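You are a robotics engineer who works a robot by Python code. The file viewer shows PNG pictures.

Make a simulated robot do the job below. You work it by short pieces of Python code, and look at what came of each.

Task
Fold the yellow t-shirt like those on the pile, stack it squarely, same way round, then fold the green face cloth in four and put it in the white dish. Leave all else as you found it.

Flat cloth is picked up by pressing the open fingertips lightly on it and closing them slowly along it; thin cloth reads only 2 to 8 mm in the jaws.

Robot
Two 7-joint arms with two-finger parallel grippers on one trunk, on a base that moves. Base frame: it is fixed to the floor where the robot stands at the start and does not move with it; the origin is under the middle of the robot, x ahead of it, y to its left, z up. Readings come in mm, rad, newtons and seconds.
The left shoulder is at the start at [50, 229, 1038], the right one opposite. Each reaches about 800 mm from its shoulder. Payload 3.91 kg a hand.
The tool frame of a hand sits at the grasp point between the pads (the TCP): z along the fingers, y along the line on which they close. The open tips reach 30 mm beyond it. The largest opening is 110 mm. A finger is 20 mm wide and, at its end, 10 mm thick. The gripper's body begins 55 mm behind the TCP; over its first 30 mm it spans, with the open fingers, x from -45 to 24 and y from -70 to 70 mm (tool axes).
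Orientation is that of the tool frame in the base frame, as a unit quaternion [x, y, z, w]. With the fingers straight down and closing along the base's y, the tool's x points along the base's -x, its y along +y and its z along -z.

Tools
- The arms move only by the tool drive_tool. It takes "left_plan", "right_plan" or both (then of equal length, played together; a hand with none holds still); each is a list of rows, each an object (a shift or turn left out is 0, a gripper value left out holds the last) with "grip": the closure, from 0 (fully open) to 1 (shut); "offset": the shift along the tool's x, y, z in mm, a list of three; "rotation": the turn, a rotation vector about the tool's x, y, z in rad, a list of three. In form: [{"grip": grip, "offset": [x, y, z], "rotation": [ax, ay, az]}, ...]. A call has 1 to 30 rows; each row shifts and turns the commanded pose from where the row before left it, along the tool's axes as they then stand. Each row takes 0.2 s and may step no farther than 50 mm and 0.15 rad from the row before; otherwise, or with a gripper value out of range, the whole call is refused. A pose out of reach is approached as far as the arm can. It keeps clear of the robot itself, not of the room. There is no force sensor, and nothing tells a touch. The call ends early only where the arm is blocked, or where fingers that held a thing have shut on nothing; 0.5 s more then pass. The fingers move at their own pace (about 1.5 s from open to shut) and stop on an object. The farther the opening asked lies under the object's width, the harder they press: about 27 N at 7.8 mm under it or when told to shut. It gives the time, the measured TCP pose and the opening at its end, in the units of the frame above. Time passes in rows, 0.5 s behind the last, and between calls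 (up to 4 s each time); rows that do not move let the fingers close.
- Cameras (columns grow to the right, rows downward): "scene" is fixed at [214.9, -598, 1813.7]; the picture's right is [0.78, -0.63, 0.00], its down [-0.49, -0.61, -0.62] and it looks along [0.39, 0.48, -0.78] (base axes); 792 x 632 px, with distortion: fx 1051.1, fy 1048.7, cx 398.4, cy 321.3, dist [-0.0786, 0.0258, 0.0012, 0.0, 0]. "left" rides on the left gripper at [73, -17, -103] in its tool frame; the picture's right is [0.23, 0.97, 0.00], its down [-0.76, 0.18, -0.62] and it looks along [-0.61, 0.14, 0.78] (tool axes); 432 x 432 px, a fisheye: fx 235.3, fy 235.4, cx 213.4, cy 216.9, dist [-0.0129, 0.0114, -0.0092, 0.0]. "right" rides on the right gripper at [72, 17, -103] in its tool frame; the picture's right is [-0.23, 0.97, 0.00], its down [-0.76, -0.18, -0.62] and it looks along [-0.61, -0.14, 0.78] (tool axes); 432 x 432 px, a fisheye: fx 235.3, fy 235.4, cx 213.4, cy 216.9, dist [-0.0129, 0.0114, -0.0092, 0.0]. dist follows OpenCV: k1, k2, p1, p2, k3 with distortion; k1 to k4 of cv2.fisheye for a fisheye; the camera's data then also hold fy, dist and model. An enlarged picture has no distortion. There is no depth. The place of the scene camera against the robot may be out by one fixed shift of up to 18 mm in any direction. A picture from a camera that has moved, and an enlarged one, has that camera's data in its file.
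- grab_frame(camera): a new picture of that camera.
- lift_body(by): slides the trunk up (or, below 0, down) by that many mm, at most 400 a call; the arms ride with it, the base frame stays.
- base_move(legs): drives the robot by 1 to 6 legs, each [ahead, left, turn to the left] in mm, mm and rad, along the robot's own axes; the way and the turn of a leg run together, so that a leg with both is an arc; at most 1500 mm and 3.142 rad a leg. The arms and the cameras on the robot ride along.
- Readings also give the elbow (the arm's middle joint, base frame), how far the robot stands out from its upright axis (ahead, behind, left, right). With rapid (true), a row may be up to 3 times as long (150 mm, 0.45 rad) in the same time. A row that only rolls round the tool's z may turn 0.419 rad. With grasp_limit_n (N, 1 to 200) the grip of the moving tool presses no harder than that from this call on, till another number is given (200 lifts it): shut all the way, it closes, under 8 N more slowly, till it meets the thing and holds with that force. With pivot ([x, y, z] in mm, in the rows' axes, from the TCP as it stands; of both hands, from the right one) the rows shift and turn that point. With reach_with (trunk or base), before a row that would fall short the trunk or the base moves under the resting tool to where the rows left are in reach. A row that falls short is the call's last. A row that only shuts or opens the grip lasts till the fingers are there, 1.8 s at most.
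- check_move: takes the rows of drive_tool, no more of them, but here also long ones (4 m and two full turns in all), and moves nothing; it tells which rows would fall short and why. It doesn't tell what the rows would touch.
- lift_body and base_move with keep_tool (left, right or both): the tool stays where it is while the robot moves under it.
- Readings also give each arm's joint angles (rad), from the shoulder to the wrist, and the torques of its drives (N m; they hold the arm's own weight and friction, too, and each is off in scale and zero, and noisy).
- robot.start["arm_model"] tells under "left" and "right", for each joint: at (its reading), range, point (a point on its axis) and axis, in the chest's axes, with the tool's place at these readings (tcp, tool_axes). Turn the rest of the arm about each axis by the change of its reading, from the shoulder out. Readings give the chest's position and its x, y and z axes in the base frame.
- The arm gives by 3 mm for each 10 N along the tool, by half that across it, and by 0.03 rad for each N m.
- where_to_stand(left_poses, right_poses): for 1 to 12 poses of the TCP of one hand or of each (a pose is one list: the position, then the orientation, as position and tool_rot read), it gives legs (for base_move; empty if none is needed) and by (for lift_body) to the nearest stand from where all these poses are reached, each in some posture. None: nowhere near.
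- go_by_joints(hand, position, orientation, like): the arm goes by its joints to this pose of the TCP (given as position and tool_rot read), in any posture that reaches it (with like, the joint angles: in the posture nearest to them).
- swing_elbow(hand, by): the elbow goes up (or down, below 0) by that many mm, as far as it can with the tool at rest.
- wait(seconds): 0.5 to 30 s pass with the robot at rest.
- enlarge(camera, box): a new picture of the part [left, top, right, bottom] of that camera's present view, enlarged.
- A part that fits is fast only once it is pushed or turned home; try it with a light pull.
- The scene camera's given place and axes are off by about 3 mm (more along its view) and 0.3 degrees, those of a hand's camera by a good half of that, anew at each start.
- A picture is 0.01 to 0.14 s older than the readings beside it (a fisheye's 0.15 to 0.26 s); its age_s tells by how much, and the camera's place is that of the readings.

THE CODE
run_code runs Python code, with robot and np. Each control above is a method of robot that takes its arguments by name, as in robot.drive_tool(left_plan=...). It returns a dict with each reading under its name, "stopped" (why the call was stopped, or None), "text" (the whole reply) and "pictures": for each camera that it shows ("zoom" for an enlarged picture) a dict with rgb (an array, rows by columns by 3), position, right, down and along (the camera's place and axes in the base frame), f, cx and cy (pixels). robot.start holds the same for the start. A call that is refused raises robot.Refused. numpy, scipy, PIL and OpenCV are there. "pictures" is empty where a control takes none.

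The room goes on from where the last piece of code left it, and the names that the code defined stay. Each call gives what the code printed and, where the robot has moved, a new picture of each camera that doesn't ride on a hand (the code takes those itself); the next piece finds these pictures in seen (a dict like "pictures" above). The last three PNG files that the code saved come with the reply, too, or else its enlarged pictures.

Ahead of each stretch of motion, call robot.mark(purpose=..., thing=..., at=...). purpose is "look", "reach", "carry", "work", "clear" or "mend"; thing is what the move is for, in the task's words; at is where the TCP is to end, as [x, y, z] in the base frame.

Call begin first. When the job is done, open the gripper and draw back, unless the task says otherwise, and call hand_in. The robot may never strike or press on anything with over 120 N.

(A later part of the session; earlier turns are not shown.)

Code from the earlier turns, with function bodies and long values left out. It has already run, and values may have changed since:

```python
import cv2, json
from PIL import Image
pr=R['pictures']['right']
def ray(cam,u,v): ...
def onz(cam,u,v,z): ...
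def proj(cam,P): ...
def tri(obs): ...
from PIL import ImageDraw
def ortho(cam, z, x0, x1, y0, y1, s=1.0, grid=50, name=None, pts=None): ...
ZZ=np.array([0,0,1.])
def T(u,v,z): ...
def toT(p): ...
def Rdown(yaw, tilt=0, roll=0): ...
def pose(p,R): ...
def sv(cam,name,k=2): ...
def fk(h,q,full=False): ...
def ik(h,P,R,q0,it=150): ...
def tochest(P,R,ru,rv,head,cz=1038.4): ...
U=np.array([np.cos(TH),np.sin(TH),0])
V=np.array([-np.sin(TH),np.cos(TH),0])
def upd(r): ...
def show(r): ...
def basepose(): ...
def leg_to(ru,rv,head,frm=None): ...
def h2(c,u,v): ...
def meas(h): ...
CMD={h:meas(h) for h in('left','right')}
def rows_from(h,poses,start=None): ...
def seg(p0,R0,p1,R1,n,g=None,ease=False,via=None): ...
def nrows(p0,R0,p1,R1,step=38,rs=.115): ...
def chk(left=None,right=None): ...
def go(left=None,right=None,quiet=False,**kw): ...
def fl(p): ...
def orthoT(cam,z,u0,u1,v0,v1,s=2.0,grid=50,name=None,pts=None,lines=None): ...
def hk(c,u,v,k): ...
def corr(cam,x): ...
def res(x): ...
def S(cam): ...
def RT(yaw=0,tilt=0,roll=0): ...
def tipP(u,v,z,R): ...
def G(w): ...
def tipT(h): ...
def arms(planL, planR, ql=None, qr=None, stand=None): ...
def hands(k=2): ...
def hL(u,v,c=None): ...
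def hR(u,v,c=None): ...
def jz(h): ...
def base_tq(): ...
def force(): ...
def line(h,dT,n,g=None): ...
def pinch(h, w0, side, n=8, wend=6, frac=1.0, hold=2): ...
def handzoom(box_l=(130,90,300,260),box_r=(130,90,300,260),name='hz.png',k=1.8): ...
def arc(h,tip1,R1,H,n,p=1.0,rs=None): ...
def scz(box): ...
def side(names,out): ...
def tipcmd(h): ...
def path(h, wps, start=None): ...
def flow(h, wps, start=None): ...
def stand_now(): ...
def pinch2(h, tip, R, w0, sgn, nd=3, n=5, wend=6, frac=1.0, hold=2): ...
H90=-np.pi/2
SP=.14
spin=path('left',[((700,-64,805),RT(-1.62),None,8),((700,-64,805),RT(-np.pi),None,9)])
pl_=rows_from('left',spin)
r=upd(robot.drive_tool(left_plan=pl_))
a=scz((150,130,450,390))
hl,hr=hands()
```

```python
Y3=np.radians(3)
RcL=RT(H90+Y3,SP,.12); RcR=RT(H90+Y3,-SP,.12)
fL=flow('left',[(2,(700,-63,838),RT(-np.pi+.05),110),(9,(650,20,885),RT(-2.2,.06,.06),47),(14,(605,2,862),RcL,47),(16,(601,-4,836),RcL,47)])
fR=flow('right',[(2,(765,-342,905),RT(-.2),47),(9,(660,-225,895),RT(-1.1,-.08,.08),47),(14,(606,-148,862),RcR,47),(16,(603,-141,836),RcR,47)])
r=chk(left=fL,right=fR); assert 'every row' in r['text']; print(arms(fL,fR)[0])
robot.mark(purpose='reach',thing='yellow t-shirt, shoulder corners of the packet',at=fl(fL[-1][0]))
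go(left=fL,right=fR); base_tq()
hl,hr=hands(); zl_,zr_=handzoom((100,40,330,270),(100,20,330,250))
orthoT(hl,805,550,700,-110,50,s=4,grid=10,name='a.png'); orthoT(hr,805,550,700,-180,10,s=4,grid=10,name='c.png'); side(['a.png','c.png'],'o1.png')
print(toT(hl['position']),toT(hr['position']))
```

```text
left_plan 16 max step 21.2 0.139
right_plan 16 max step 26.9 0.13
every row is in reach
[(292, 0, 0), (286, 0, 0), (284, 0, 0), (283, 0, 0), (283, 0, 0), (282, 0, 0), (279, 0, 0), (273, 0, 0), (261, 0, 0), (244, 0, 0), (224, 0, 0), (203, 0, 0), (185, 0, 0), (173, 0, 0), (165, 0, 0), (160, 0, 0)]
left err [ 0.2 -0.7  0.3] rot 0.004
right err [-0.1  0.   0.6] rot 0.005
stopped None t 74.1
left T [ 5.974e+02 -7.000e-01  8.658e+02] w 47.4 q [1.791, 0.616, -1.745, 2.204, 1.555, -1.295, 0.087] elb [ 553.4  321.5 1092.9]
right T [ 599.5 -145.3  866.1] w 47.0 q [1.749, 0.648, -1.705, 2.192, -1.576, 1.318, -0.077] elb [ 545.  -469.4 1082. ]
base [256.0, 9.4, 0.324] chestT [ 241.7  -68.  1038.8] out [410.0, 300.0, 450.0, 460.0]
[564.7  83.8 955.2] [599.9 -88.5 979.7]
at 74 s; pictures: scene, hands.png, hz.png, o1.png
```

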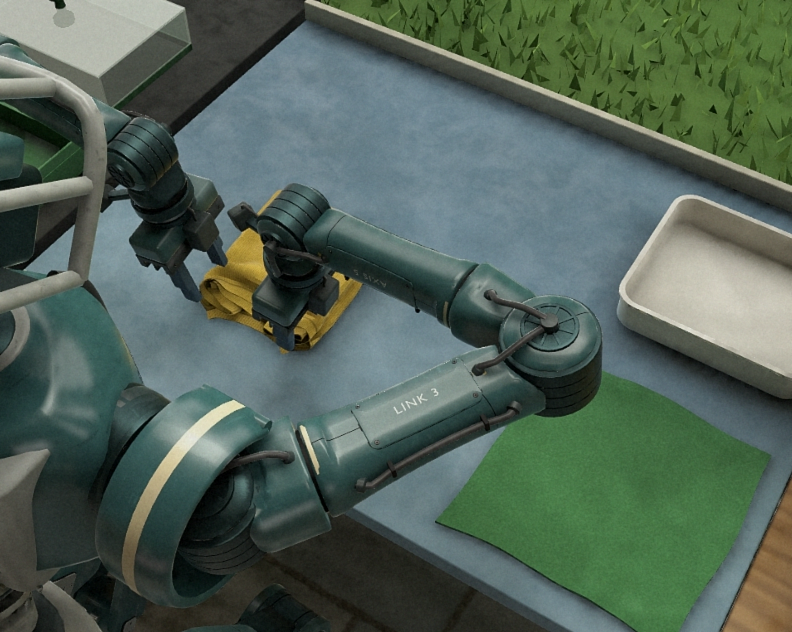

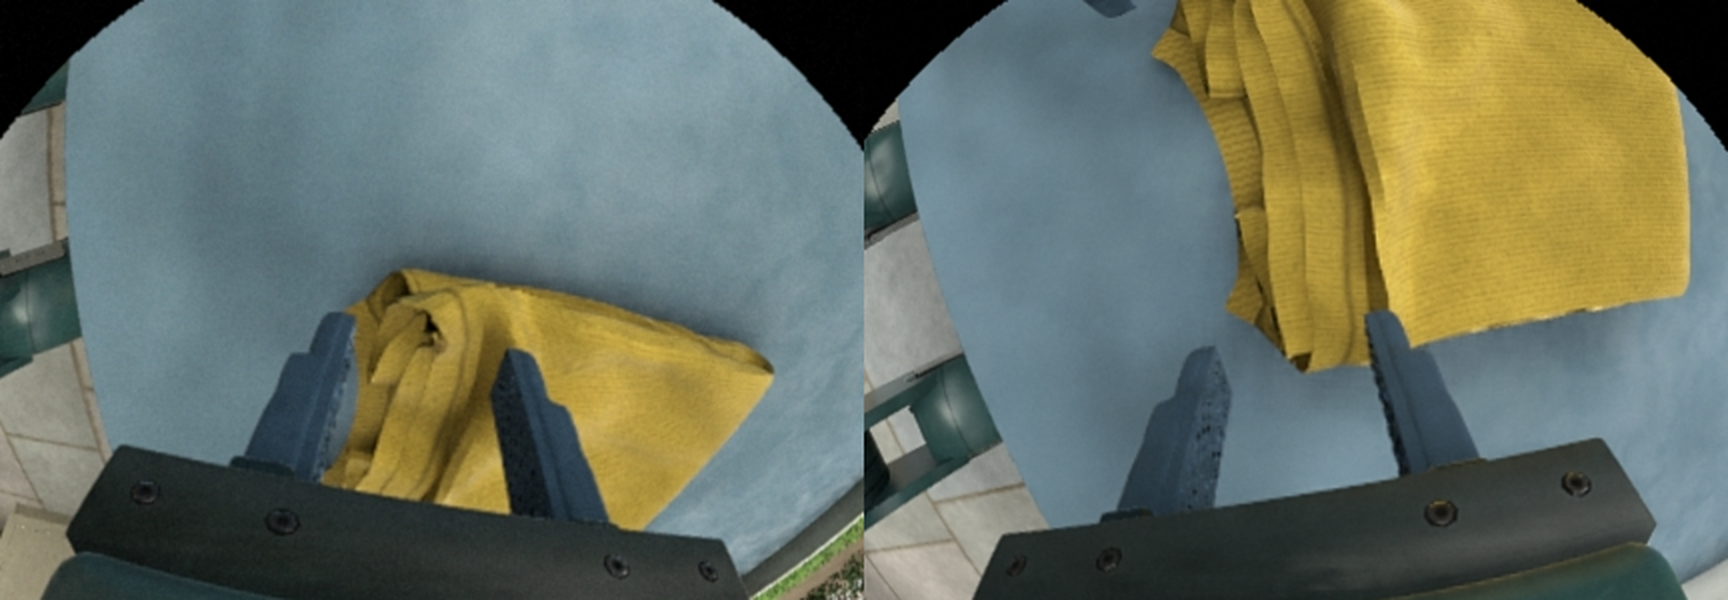

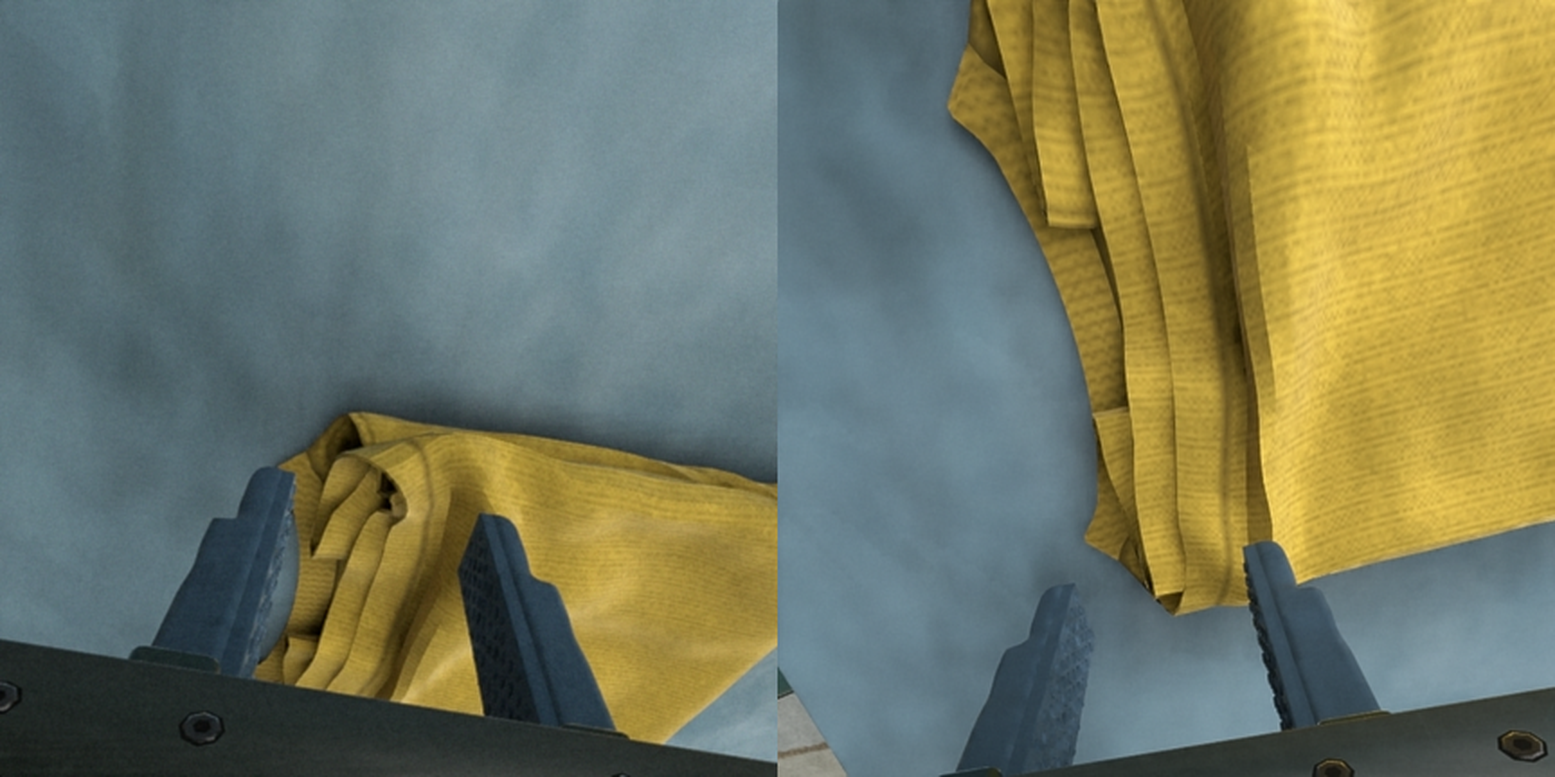

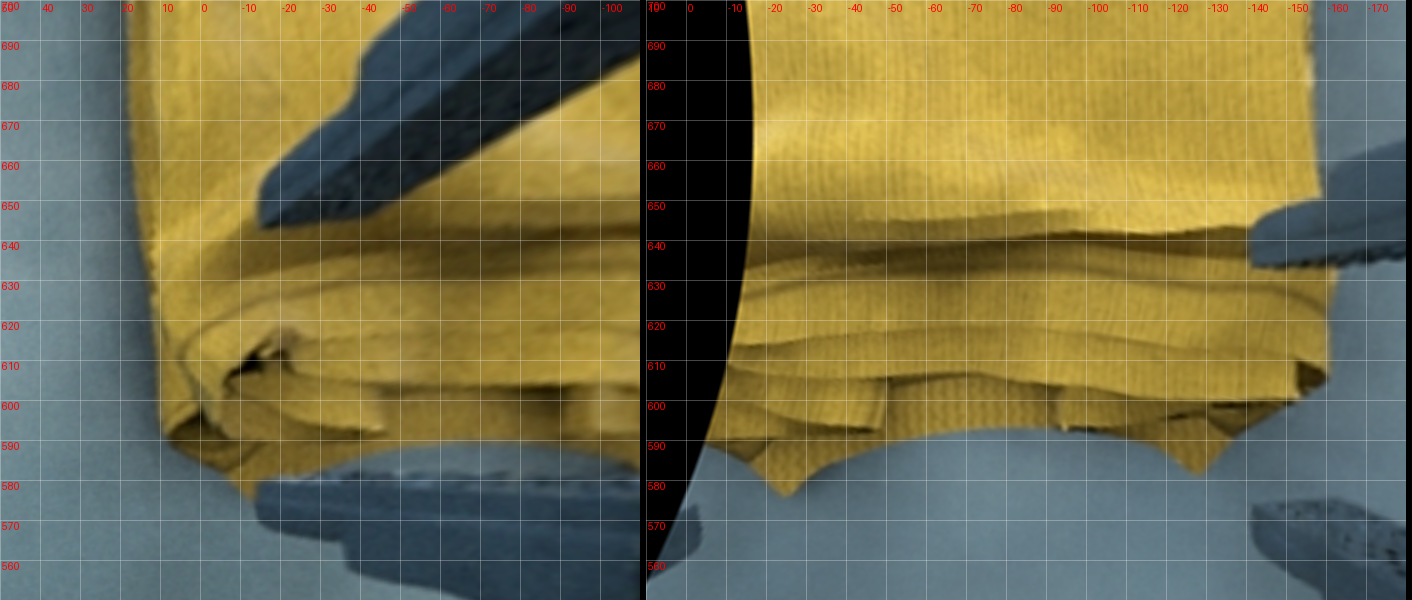

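```python
def scoop(h,tip,yaw,sp,w0,wend,l0,l1,dz1,n=8,nd=4):
    R=RT(yaw,sp,l0); out=path(h,[(tip,R,None,nd)]); out.append((out[-1][0],R,None))
    side=R[:,1].copy(); side[2]=0; side/=np.linalg.norm(side); t0=T(*tip)
    for i in range(1,n+1):
        s=i/n; w=w0+(wend-w0)*s; R=RT(yaw,sp,l0+(l1-l0)*s)
        t=t0+side*(w0-w)/2+ZZ*dz1*s; out.append((t-30*R[:,2],R,G(w)))
    return out+[(out[-1][0],R,1.0)]*2
cL=scoop('left',(601.5,-6.5,801),H90+Y3,SP,47,13,.12,.21,-1); cR=scoop('right',(604,-139.5,802),H90+Y3,-SP,47,13,.12,.21,-1)
r=chk(left=cL,right=cR); assert 'every row' in r['text']
robot.mark(purpose='work',thing='yellow t-shirt, pinch the shoulder corners',at=fl(cL[-1][0]))
go(left=cL,right=cR,quiet=True); force()
hl,hr=hands(); handzoom((110,60,320,270),(110,40,320,250));
a=scz((170,210,400,390)); sv(a,'z1.png',1.3)
```

```text
left_plan 15 max step 8.8 0.011
right_plan 15 max step 8.5 0.011
every row is in reach
left err [-0.2 -0.9  4.8] rot 0.014
right err [-0.2  0.5  4.4] rot 0.003
push N {'left': 9.7, 'right': 7.0} tips [618.6  -6.4 805. ] [ 620.8 -138.4  805.5] w 7.4 5.9
at 82 s; pictures: scene, hands.png, hz.png, z1.png
```

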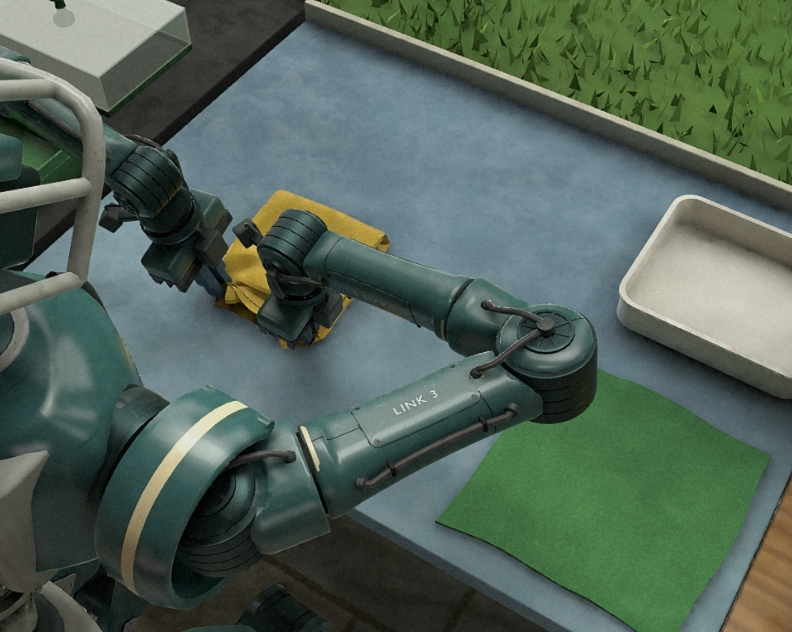

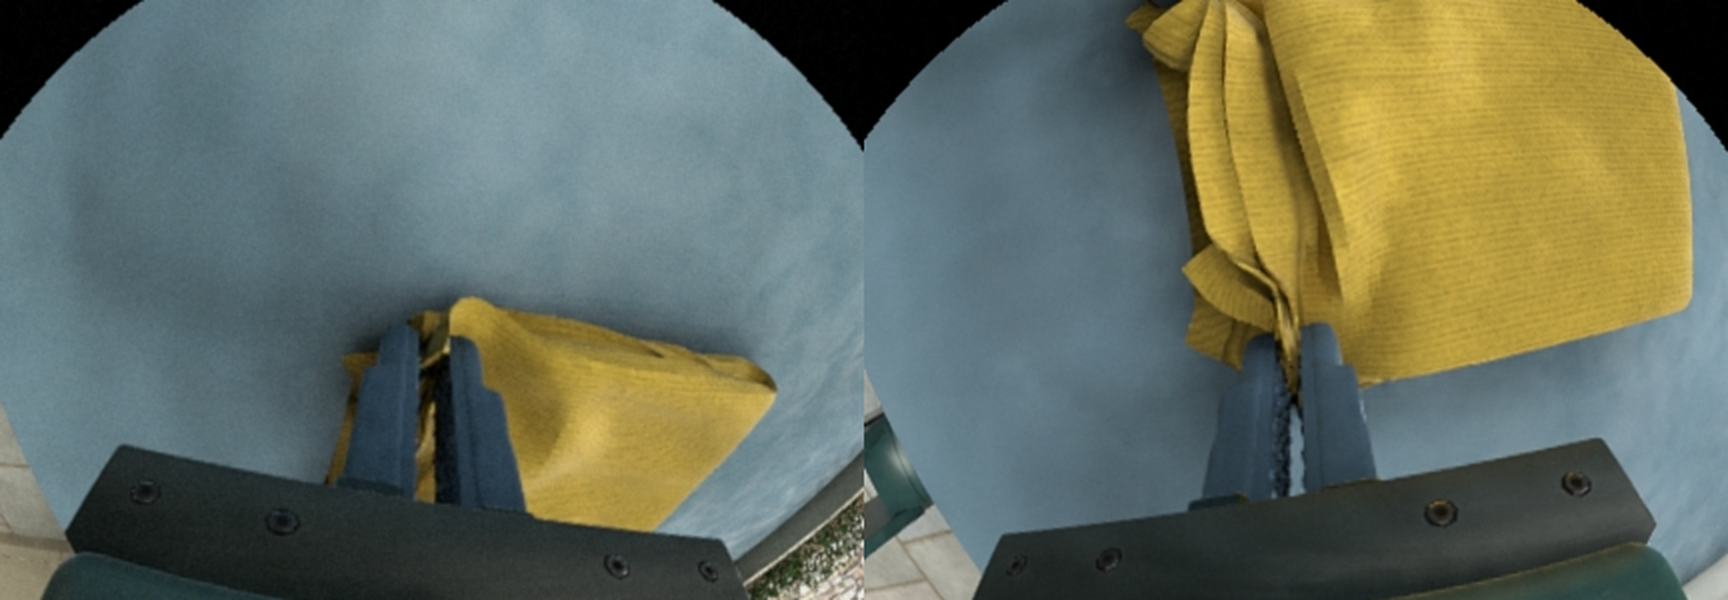

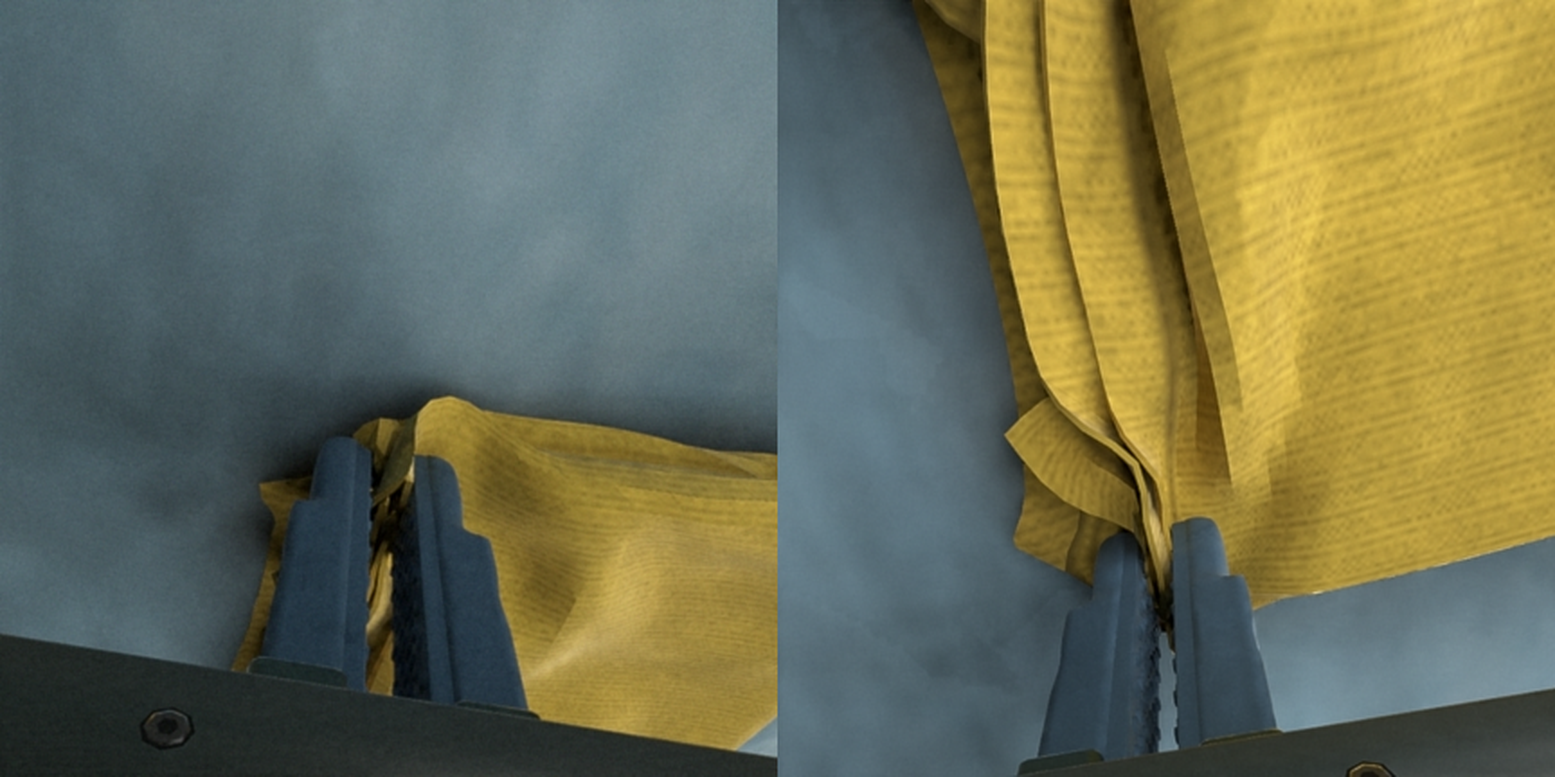

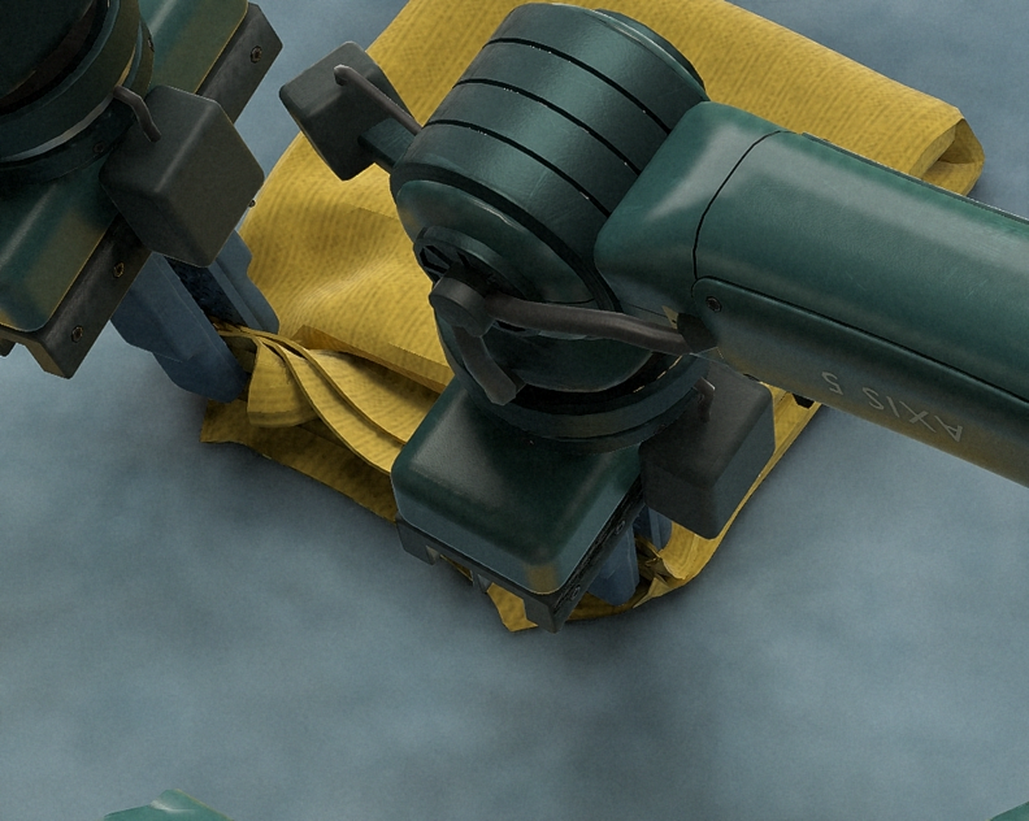

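```python
RkL=CMD['left'][1]; RkR=CMD['right'][1]
uL=path('left',[((624,-6,835),RkL,None,3)]); uR=path('right',[((626,-138.5,835),RkR,None,3)])
robot.mark(purpose='carry',thing='yellow t-shirt',at=fl(uL[-1][0]))
go(left=uL,right=uR,quiet=True); force()
hl,hr=hands(); handzoom((110,60,320,270),(110,40,320,250));
a=scz((170,210,400,390)); sv(a,'z1.png',1.3)
```

```text
left err [ 0.4 -0.4  0.5] rot 0.005
right err [ 0.7 -0.1 -0.7] rot 0.004
push N {'left': 0.1, 'right': -0.1} tips [624.5  -6.4 835.6] [ 626.7 -138.5  834.3] w 6.3 4.4
at 84 s; pictures: scene, hands.png, hz.png, z1.png
```

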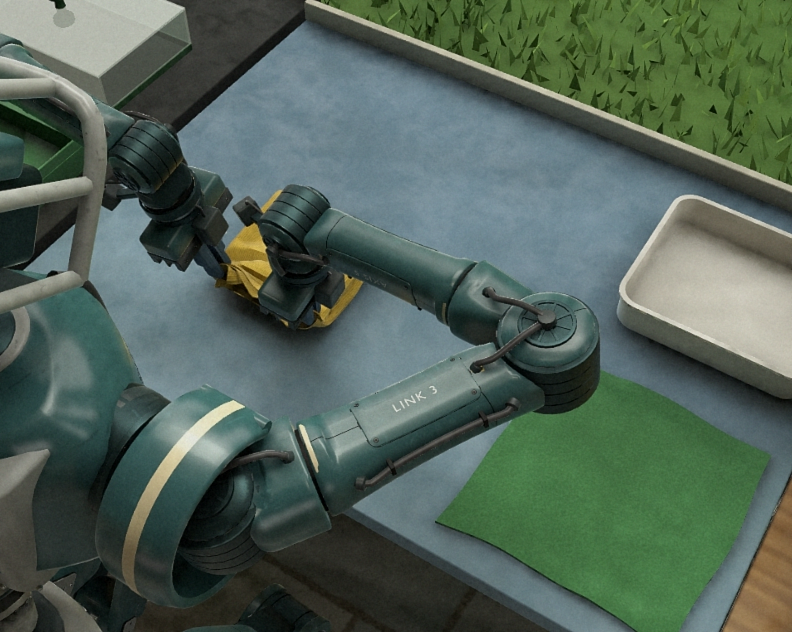

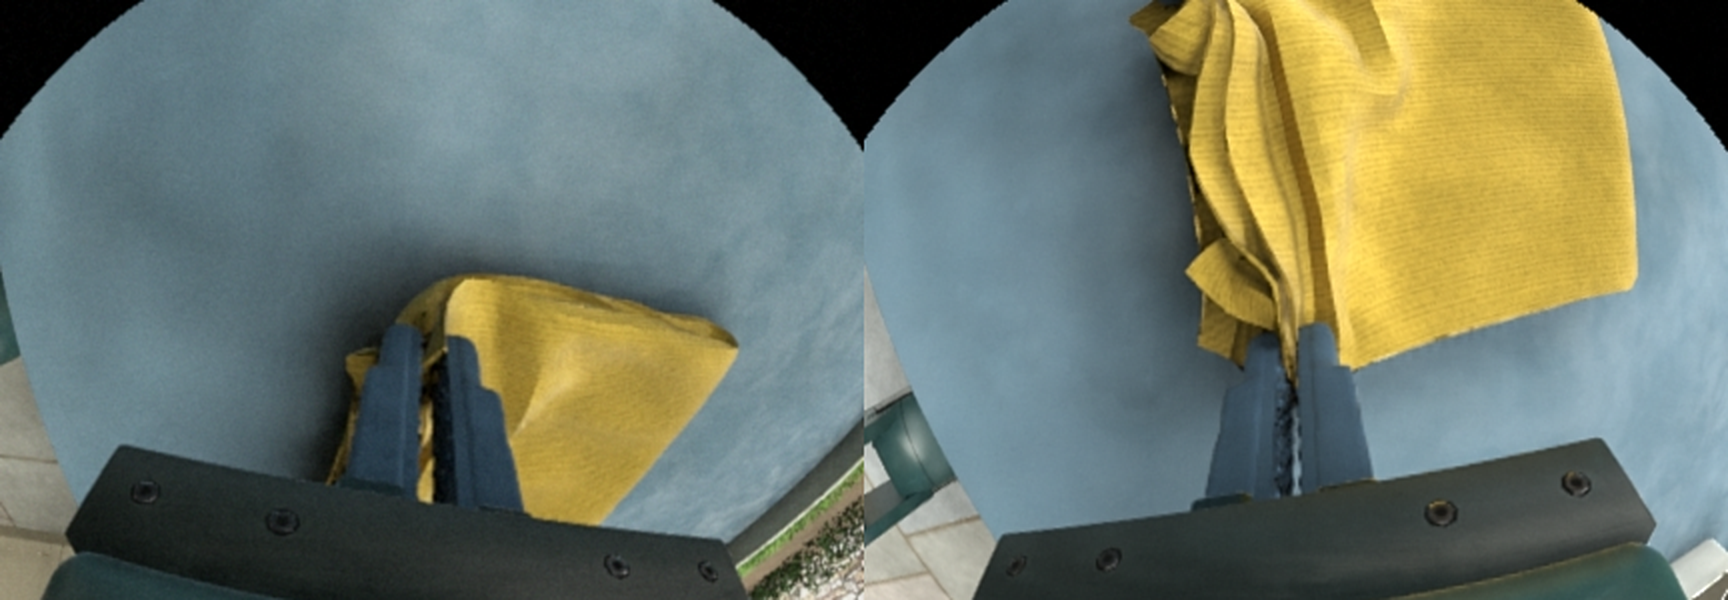

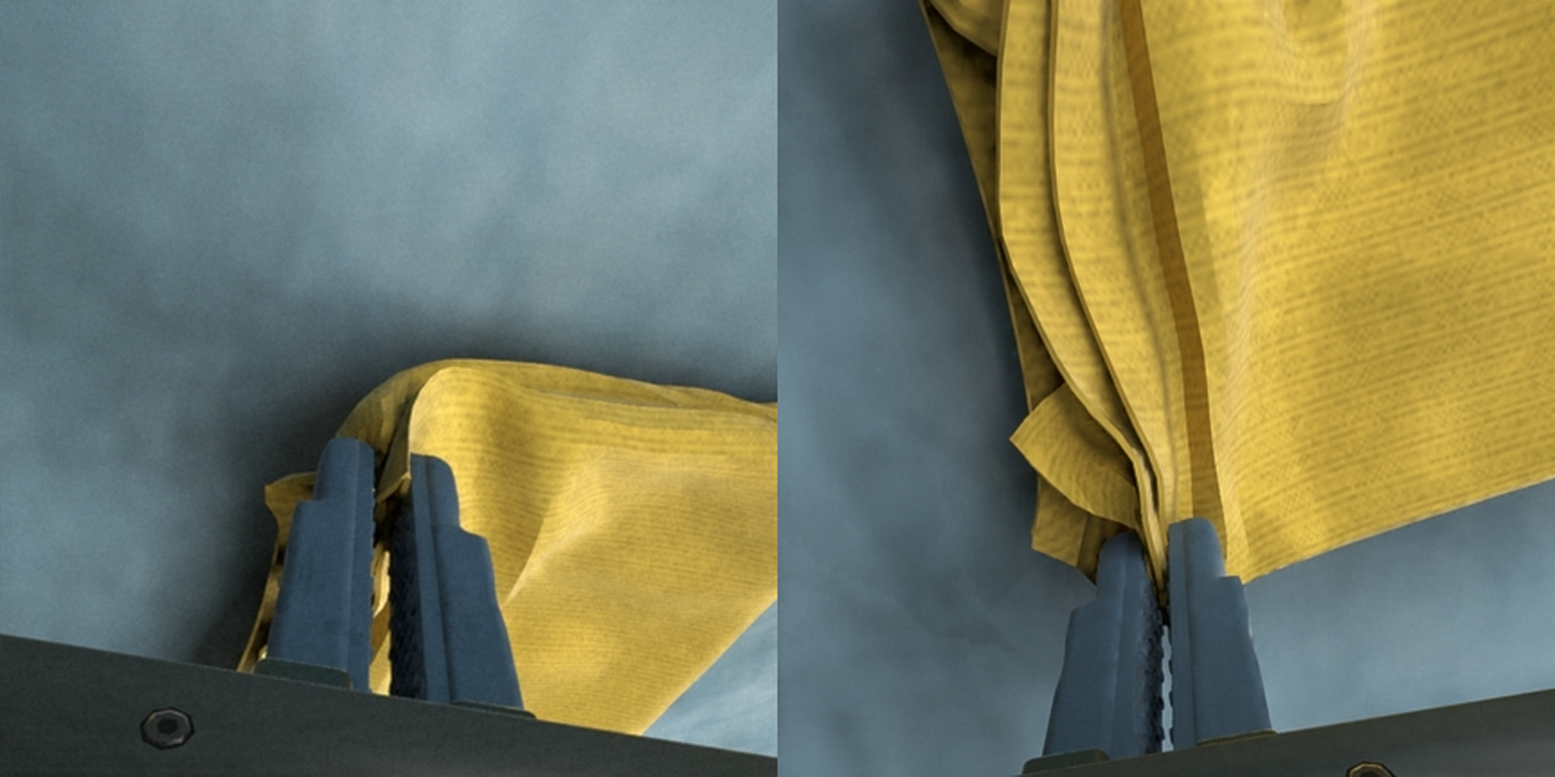

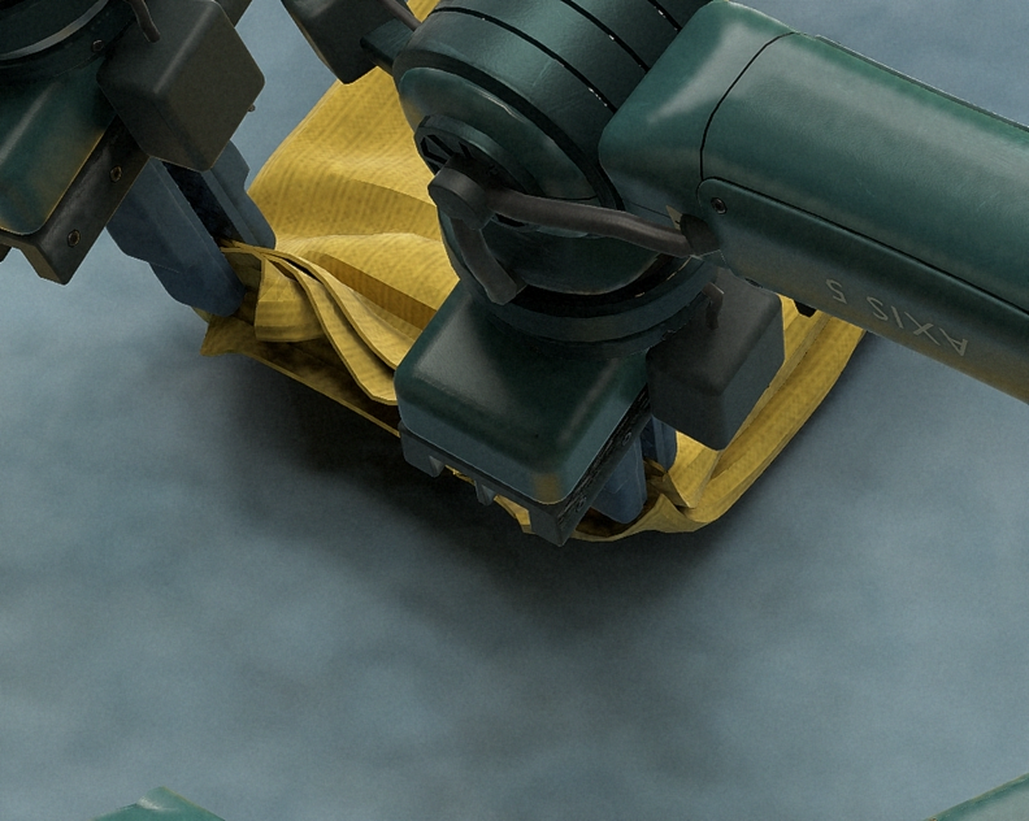

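```python
Y5=np.radians(5.5)
def pairpose(uc,vc,z,yaw,lean,half=66.2,sp=SP):
    d=np.array([-np.sin(yaw),np.cos(yaw)])*half
    return ((uc+d[0],vc+d[1],z),RT(H90+yaw,sp,lean)),((uc-d[0],vc-d[1],z),RT(H90+yaw,-sp,lean))
def pairflow(wps,w=None):
    L_=[];R_=[]
    for wp in wps:
        a,b=pairpose(*wp[1]); ww=wp[2] if len(wp)>2 else None
        L_.append((wp[0],a[0],a[1],ww)); R_.append((wp[0],b[0],b[1],ww))
    return flow('left',L_),flow('right',R_)
for ln in (0,.2):
    fL,fR=pairflow([(6,(630,-72,960,np.radians(3),.15)),(12,(600,-70,1075,Y5,ln))])
    r=chk(left=fL,right=fR); print(arms(fL,fR))
```

```text
left_plan 12 max step 21.6 0.025
right_plan 12 max step 21.9 0.027
every row is in reach
([(155, 0, 0), (155, 0, 0), (155, 0, 0), (155, 0, 0), (155, 0, 0), (155, 0, 0), (155, 0, 0), (155, 0, 0), (155, 0, 0), (156, 0, 0), (156, 0, 0), (156, 0, 0)], array([ 2.15828988,  0.54081803, -1.4241649 ,  1.78506009,  2.19681443,
       -1.72926965, -0.08801883]), array([ 2.11098871,  0.5168924 , -1.39912863,  1.71940415, -0.96579931,
        1.77069981, -0.32001025]))
left_plan 12 max step 21.6 0.012
right_plan 12 max step 21.9 0.01
every row is in reach
([(155, 0, 0), (155, 0, 0), (155, 0, 0), (155, 0, 0), (155, 0, 0), (155, 0, 0), (155, 0, 0), (155, 0, 0), (155, 0, 0), (155, 0, 0), (155, 0, 0), (155, 0, 0)], array([ 2.21719919e+00,  5.63070819e-01, -1.42109050e+00,  1.91969386e+00,
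        2.06985572e+00, -1.67119063e+00, -1.59811995e-03]), array([ 2.15421988,  0.57104264, -1.38565412,  1.87557798, -1.09096272,
        1.67944683, -0.24180614]))
at 84 s; pictures: scene
```

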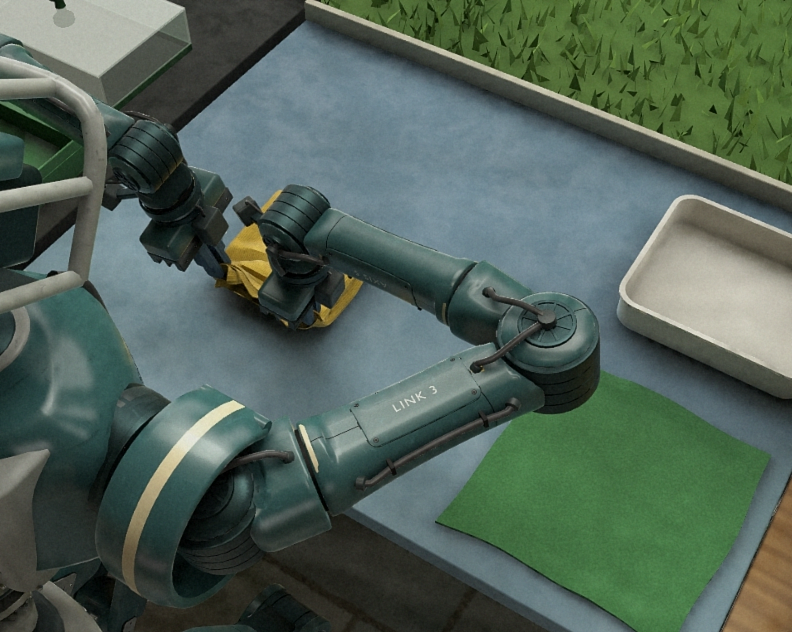

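```python
Y7=np.radians(7)
fL,fR=pairflow([(7,(632,-72,960,np.radians(3),.12)),(14,(605,-70,1075,Y7,0))])
robot.mark(purpose='carry',thing='yellow t-shirt',at=fl(fL[-1][0]))
go(left=fL[:9],right=fR[:9],quiet=True); force()
hl,hr=hands()
a=scz((130,110,430,390)); sv(a,'z1.png',1.3)
```

```text
left err [-0.5 -0.5  0.4] rot 0.007
right err [ 0.7 -0.8 -0.2] rot 0.003
push N {'left': -0.2, 'right': -2.3} tips [624.9  -6.2 994.2] [ 634.  -138.5  993.6] w 6.3 4.4
at 86 s; pictures: scene, hands.png, z1.png
```

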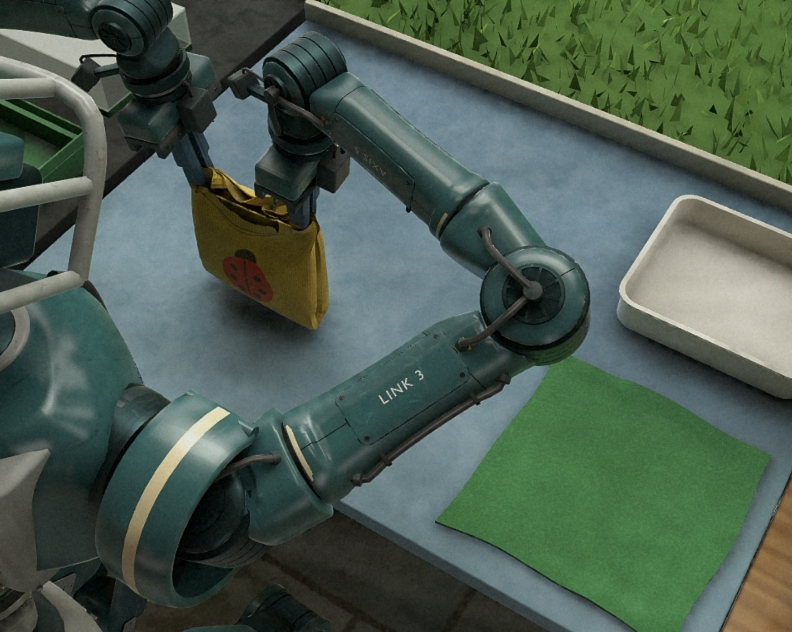

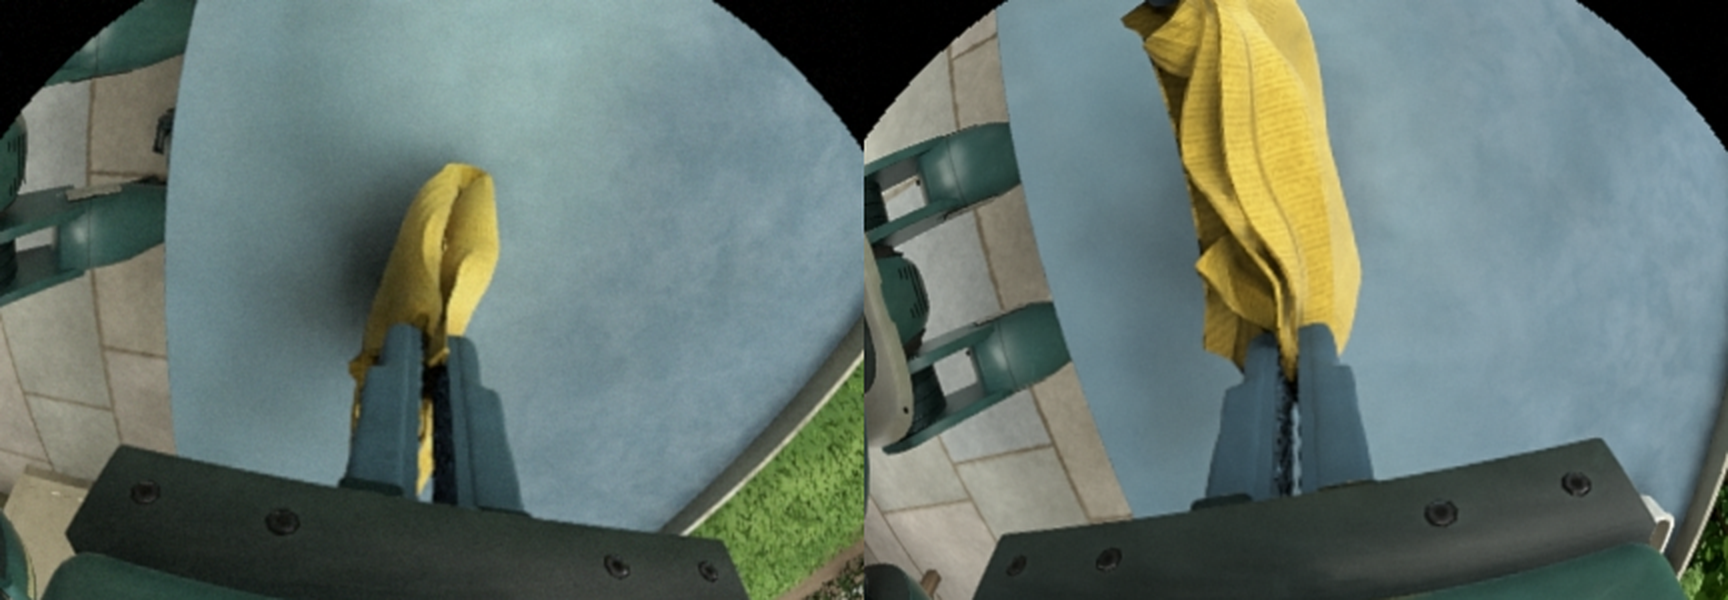

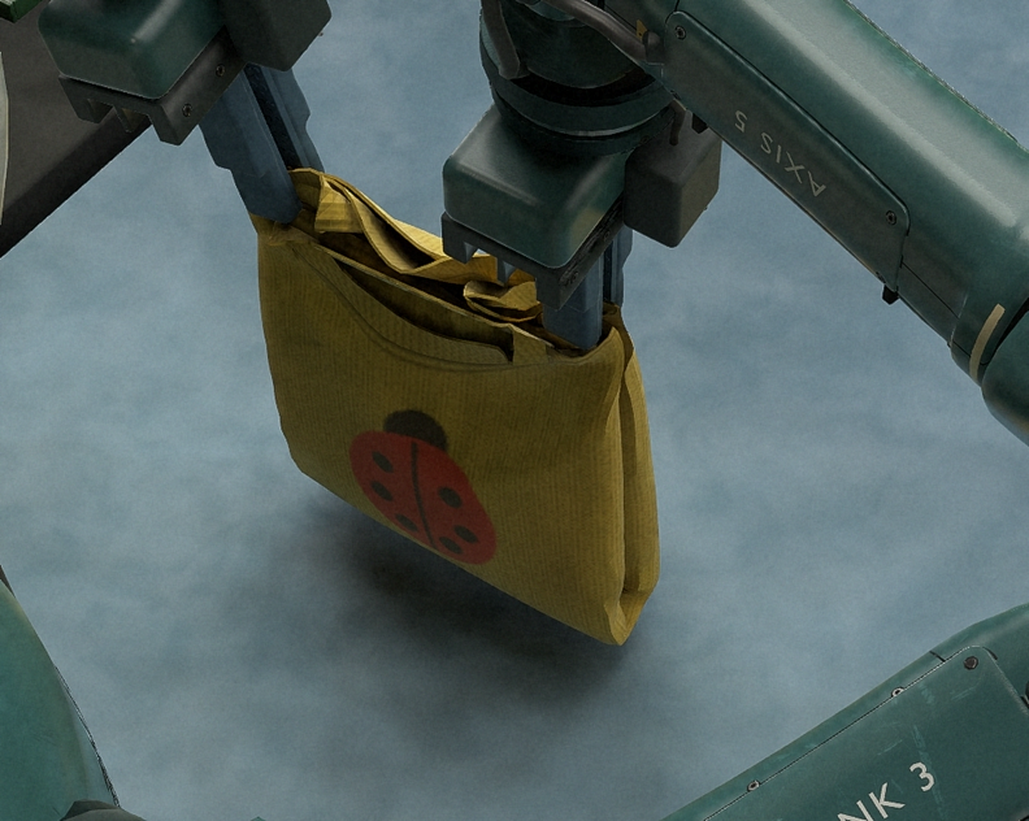

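```python
fL,fR=pairflow([(5,(600,-70,1085,Y7,0))])
r=chk(left=fL,right=fR); assert 'every row' in r['text']
robot.mark(purpose='carry',thing='yellow t-shirt',at=fl(fL[-1][0]))
go(left=fL,right=fR); force()
hl,hr=hands()
a=scz((110,40,410,340)); sv(a,'z1.png',1.3)
def orthoV(cam,uc,vc,yaw,half,z0,z1,s=3,name='v.png',du=0):
    d=np.array([-np.sin(yaw),np.cos(yaw)]); nn=np.array([np.cos(yaw),np.sin(yaw)])
    W=int(2*half*s); H=int((z1-z0)*s); A,B=np.meshgrid(z1-(np.arange(H)+.5)/s,half-(np.arange(W)+.5)/s,indexing='ij')
    P=(uc+du*nn[0]+B.reshape(-1,1)*d[0])*U+(vc+du*nn[1]+B.reshape(-1,1)*d[1])*V+A.reshape(-1,1)*ZZ
    uv=proj(cam,P).reshape(H,W,2).astype(np.float32); I=Image.fromarray(cv2.remap(cam['rgb'],uv[...,0],uv[...,1],cv2.INTER_CUBIC)); dr=ImageDraw.Draw(I,'RGBA')
    for z in range(int(np.ceil(z0/20)*20),z1+1,20): dr.line([(0,(z1-z)*s),(W,(z1-z)*s)],fill=(255,255,255,70)); dr.text((2,(z1-z)*s),str(z),fill=(255,0,0,255))
    for y in range(-int(half//20)*20,half+1,20): dr.line([((half-y)*s,0),((half-y)*s,H)],fill=(255,255,255,70)); dr.text(((half-y)*s+2,2),str(y),fill=(255,0,0,255))
    I.save(name)
orthoV(a,600,-70,Y7,130,840,1130,name='o1.png')
```

```text
left_plan 5 max step 19.3 0.019
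right_plan 5 max step 18.8 0.021
every row is in reach
left err [ 0.2 -0.5  0.2] rot 0.005
right err [ 0.7 -0.8  0. ] rot 0.005
stopped None t 87.9
left T [ 5.9160e+02 -6.0000e-01  1.1149e+03] w 6.3 q [2.176, 0.531, -1.415, 1.766, 2.206, -1.747, -0.061] elb [ 520.3  299.  1200.1]
right T [ 609.3 -140.7 1114.7] w 4.4 q [2.11, 0.504, -1.377, 1.686, -0.967, 1.801, -0.349] elb [ 528.5 -431.3 1187.1]
base [256.0, 9.4, 0.324] chestT [ 241.9  -67.8 1039.1] out [430.0, 300.0, 430.0, 420.0]
push N {'left': -1.0, 'right': -0.5} tips [ 592.2   -4.6 1085.2] [ 608.9 -136.6 1085. ] w 6.3 4.4
at 88 s; pictures: scene, hands.png, z1.png, o1.png
```

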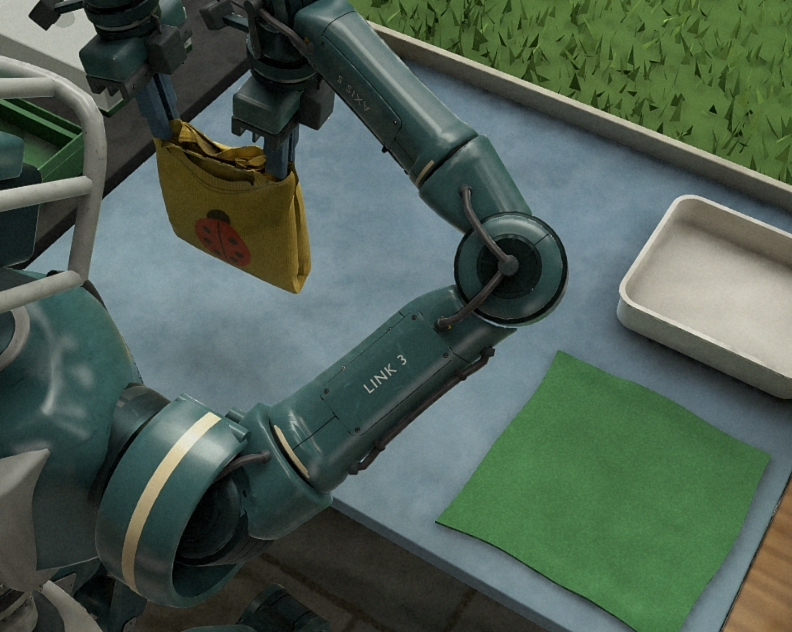

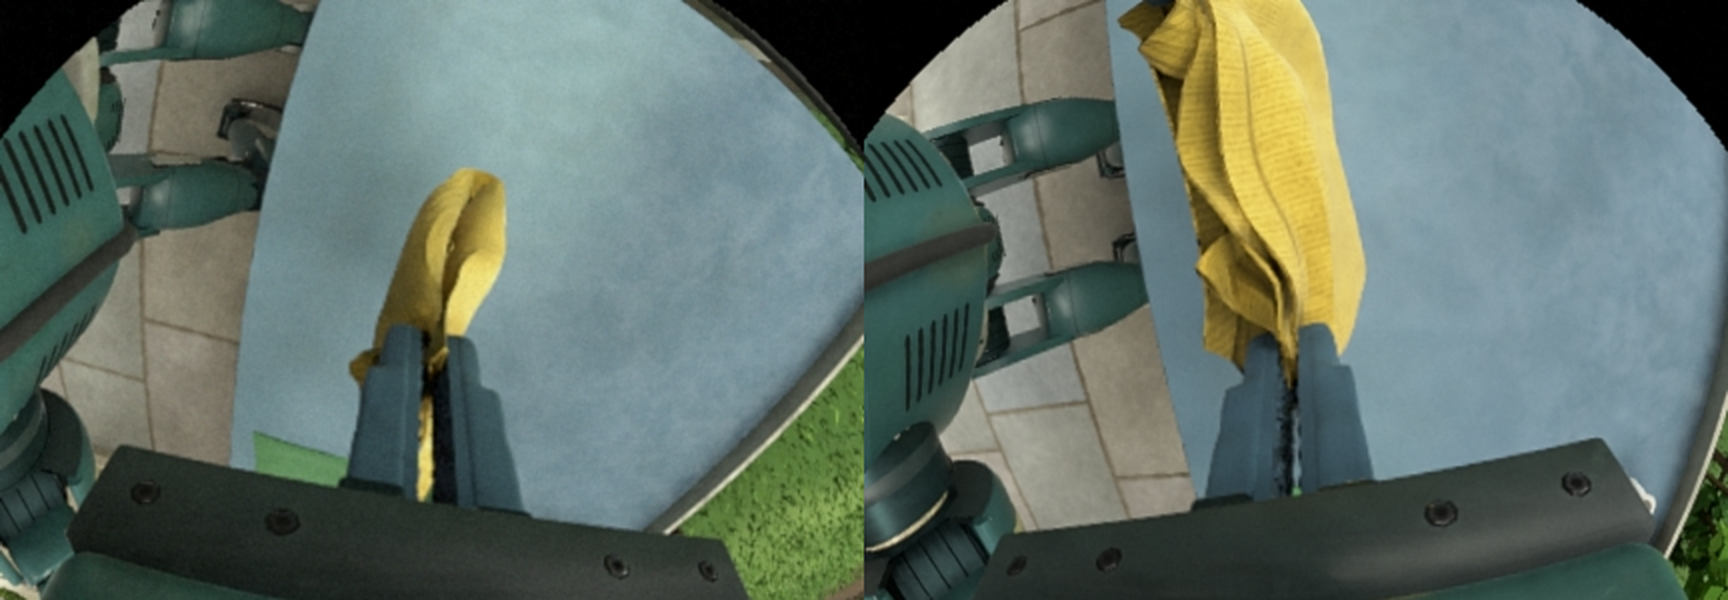

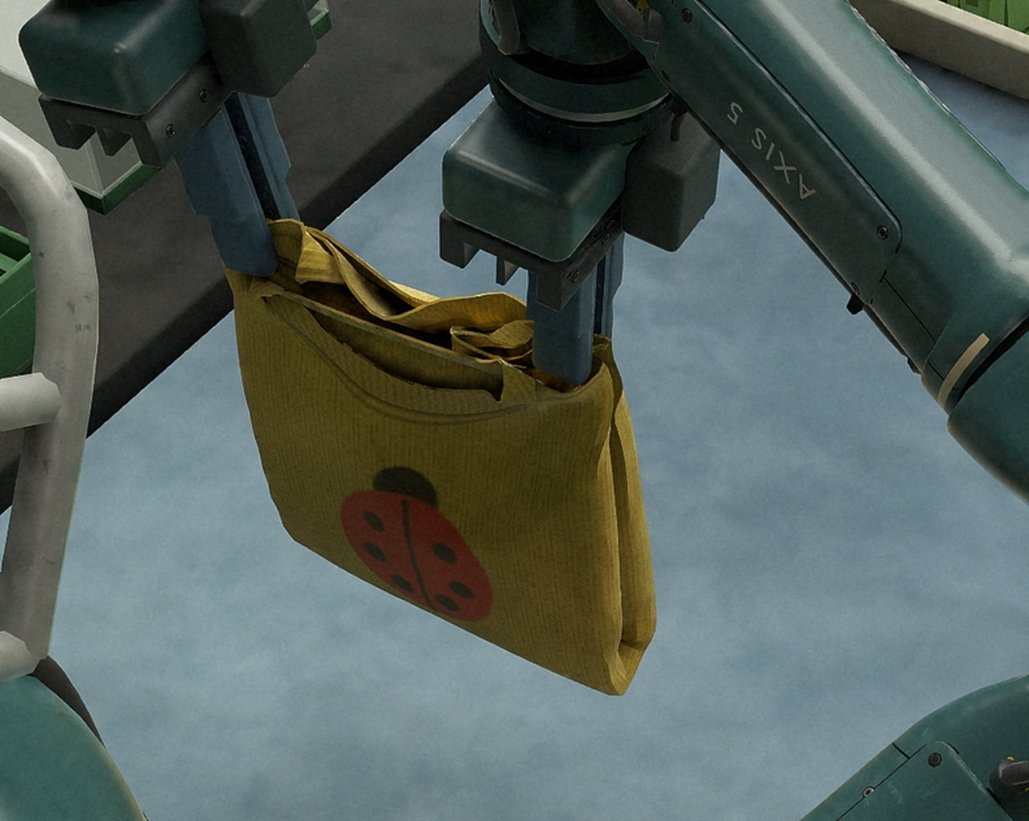

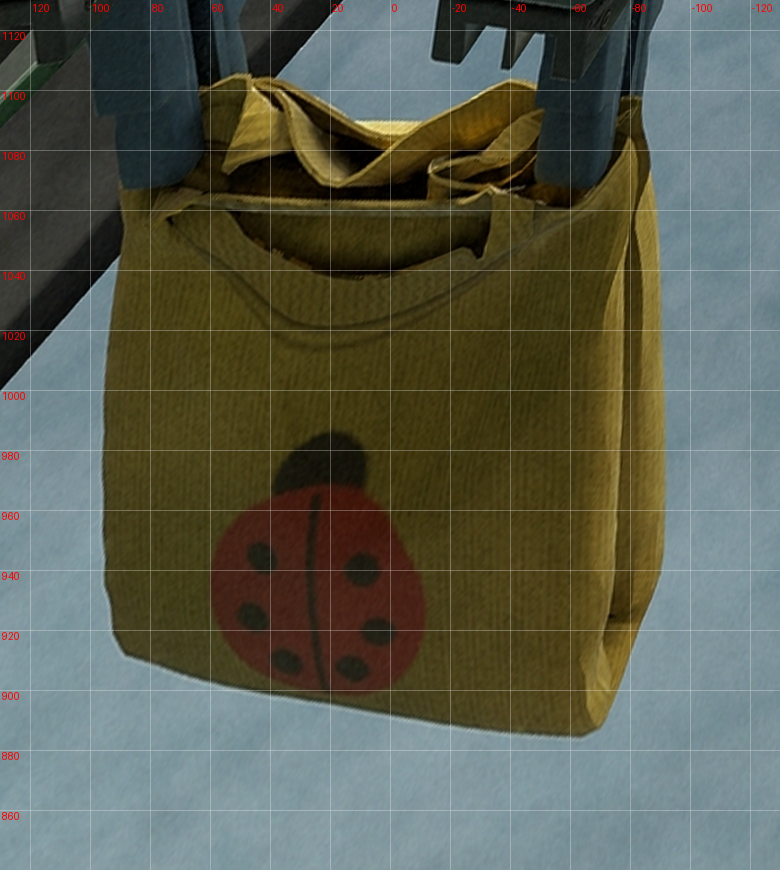

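```python
zl_=robot.enlarge(camera='left',box=[160,60,300,200])['pictures']['zoom']; sv(zl_,'z2.png',2)
p,e=tri([hL(468,169),hk(a,293,540,1.3)]); print('left bottom corner',toT(p),e)
for zz in (880,890,900,910): print(zz,toT(onz(*hk(a,620,694,1.3),zz)),toT(onz(*hk(a,293,540,1.3),zz)),toT(onz(*hL(468,169),zz)))
# what stands under the side table, from the first right-hand view
zs=pr['rgb'][150:340,0:190]; Image.fromarray(zs).resize((950,950),Image.LANCZOS).save('z3.png')
```

```text
left bottom corner [600.8  22.2 903.6] [6.5, 6.5]
880 [ 613.5 -134.5  880. ] [609.2  41.4 880. ] [609.8  14.  880. ]
890 [ 607.1 -140.   890. ] [602.9  34.1 890. ] [608.5  16.1 890. ]
900 [ 600.8 -145.4  900. ] [596.5  26.7 900. ] [607.1  18.2 900. ]
910 [ 594.4 -150.9  910. ] [590.2  19.3 910. ] [605.7  20.3 910. ]
at 88 s; pictures: z2.png, z3.png
```

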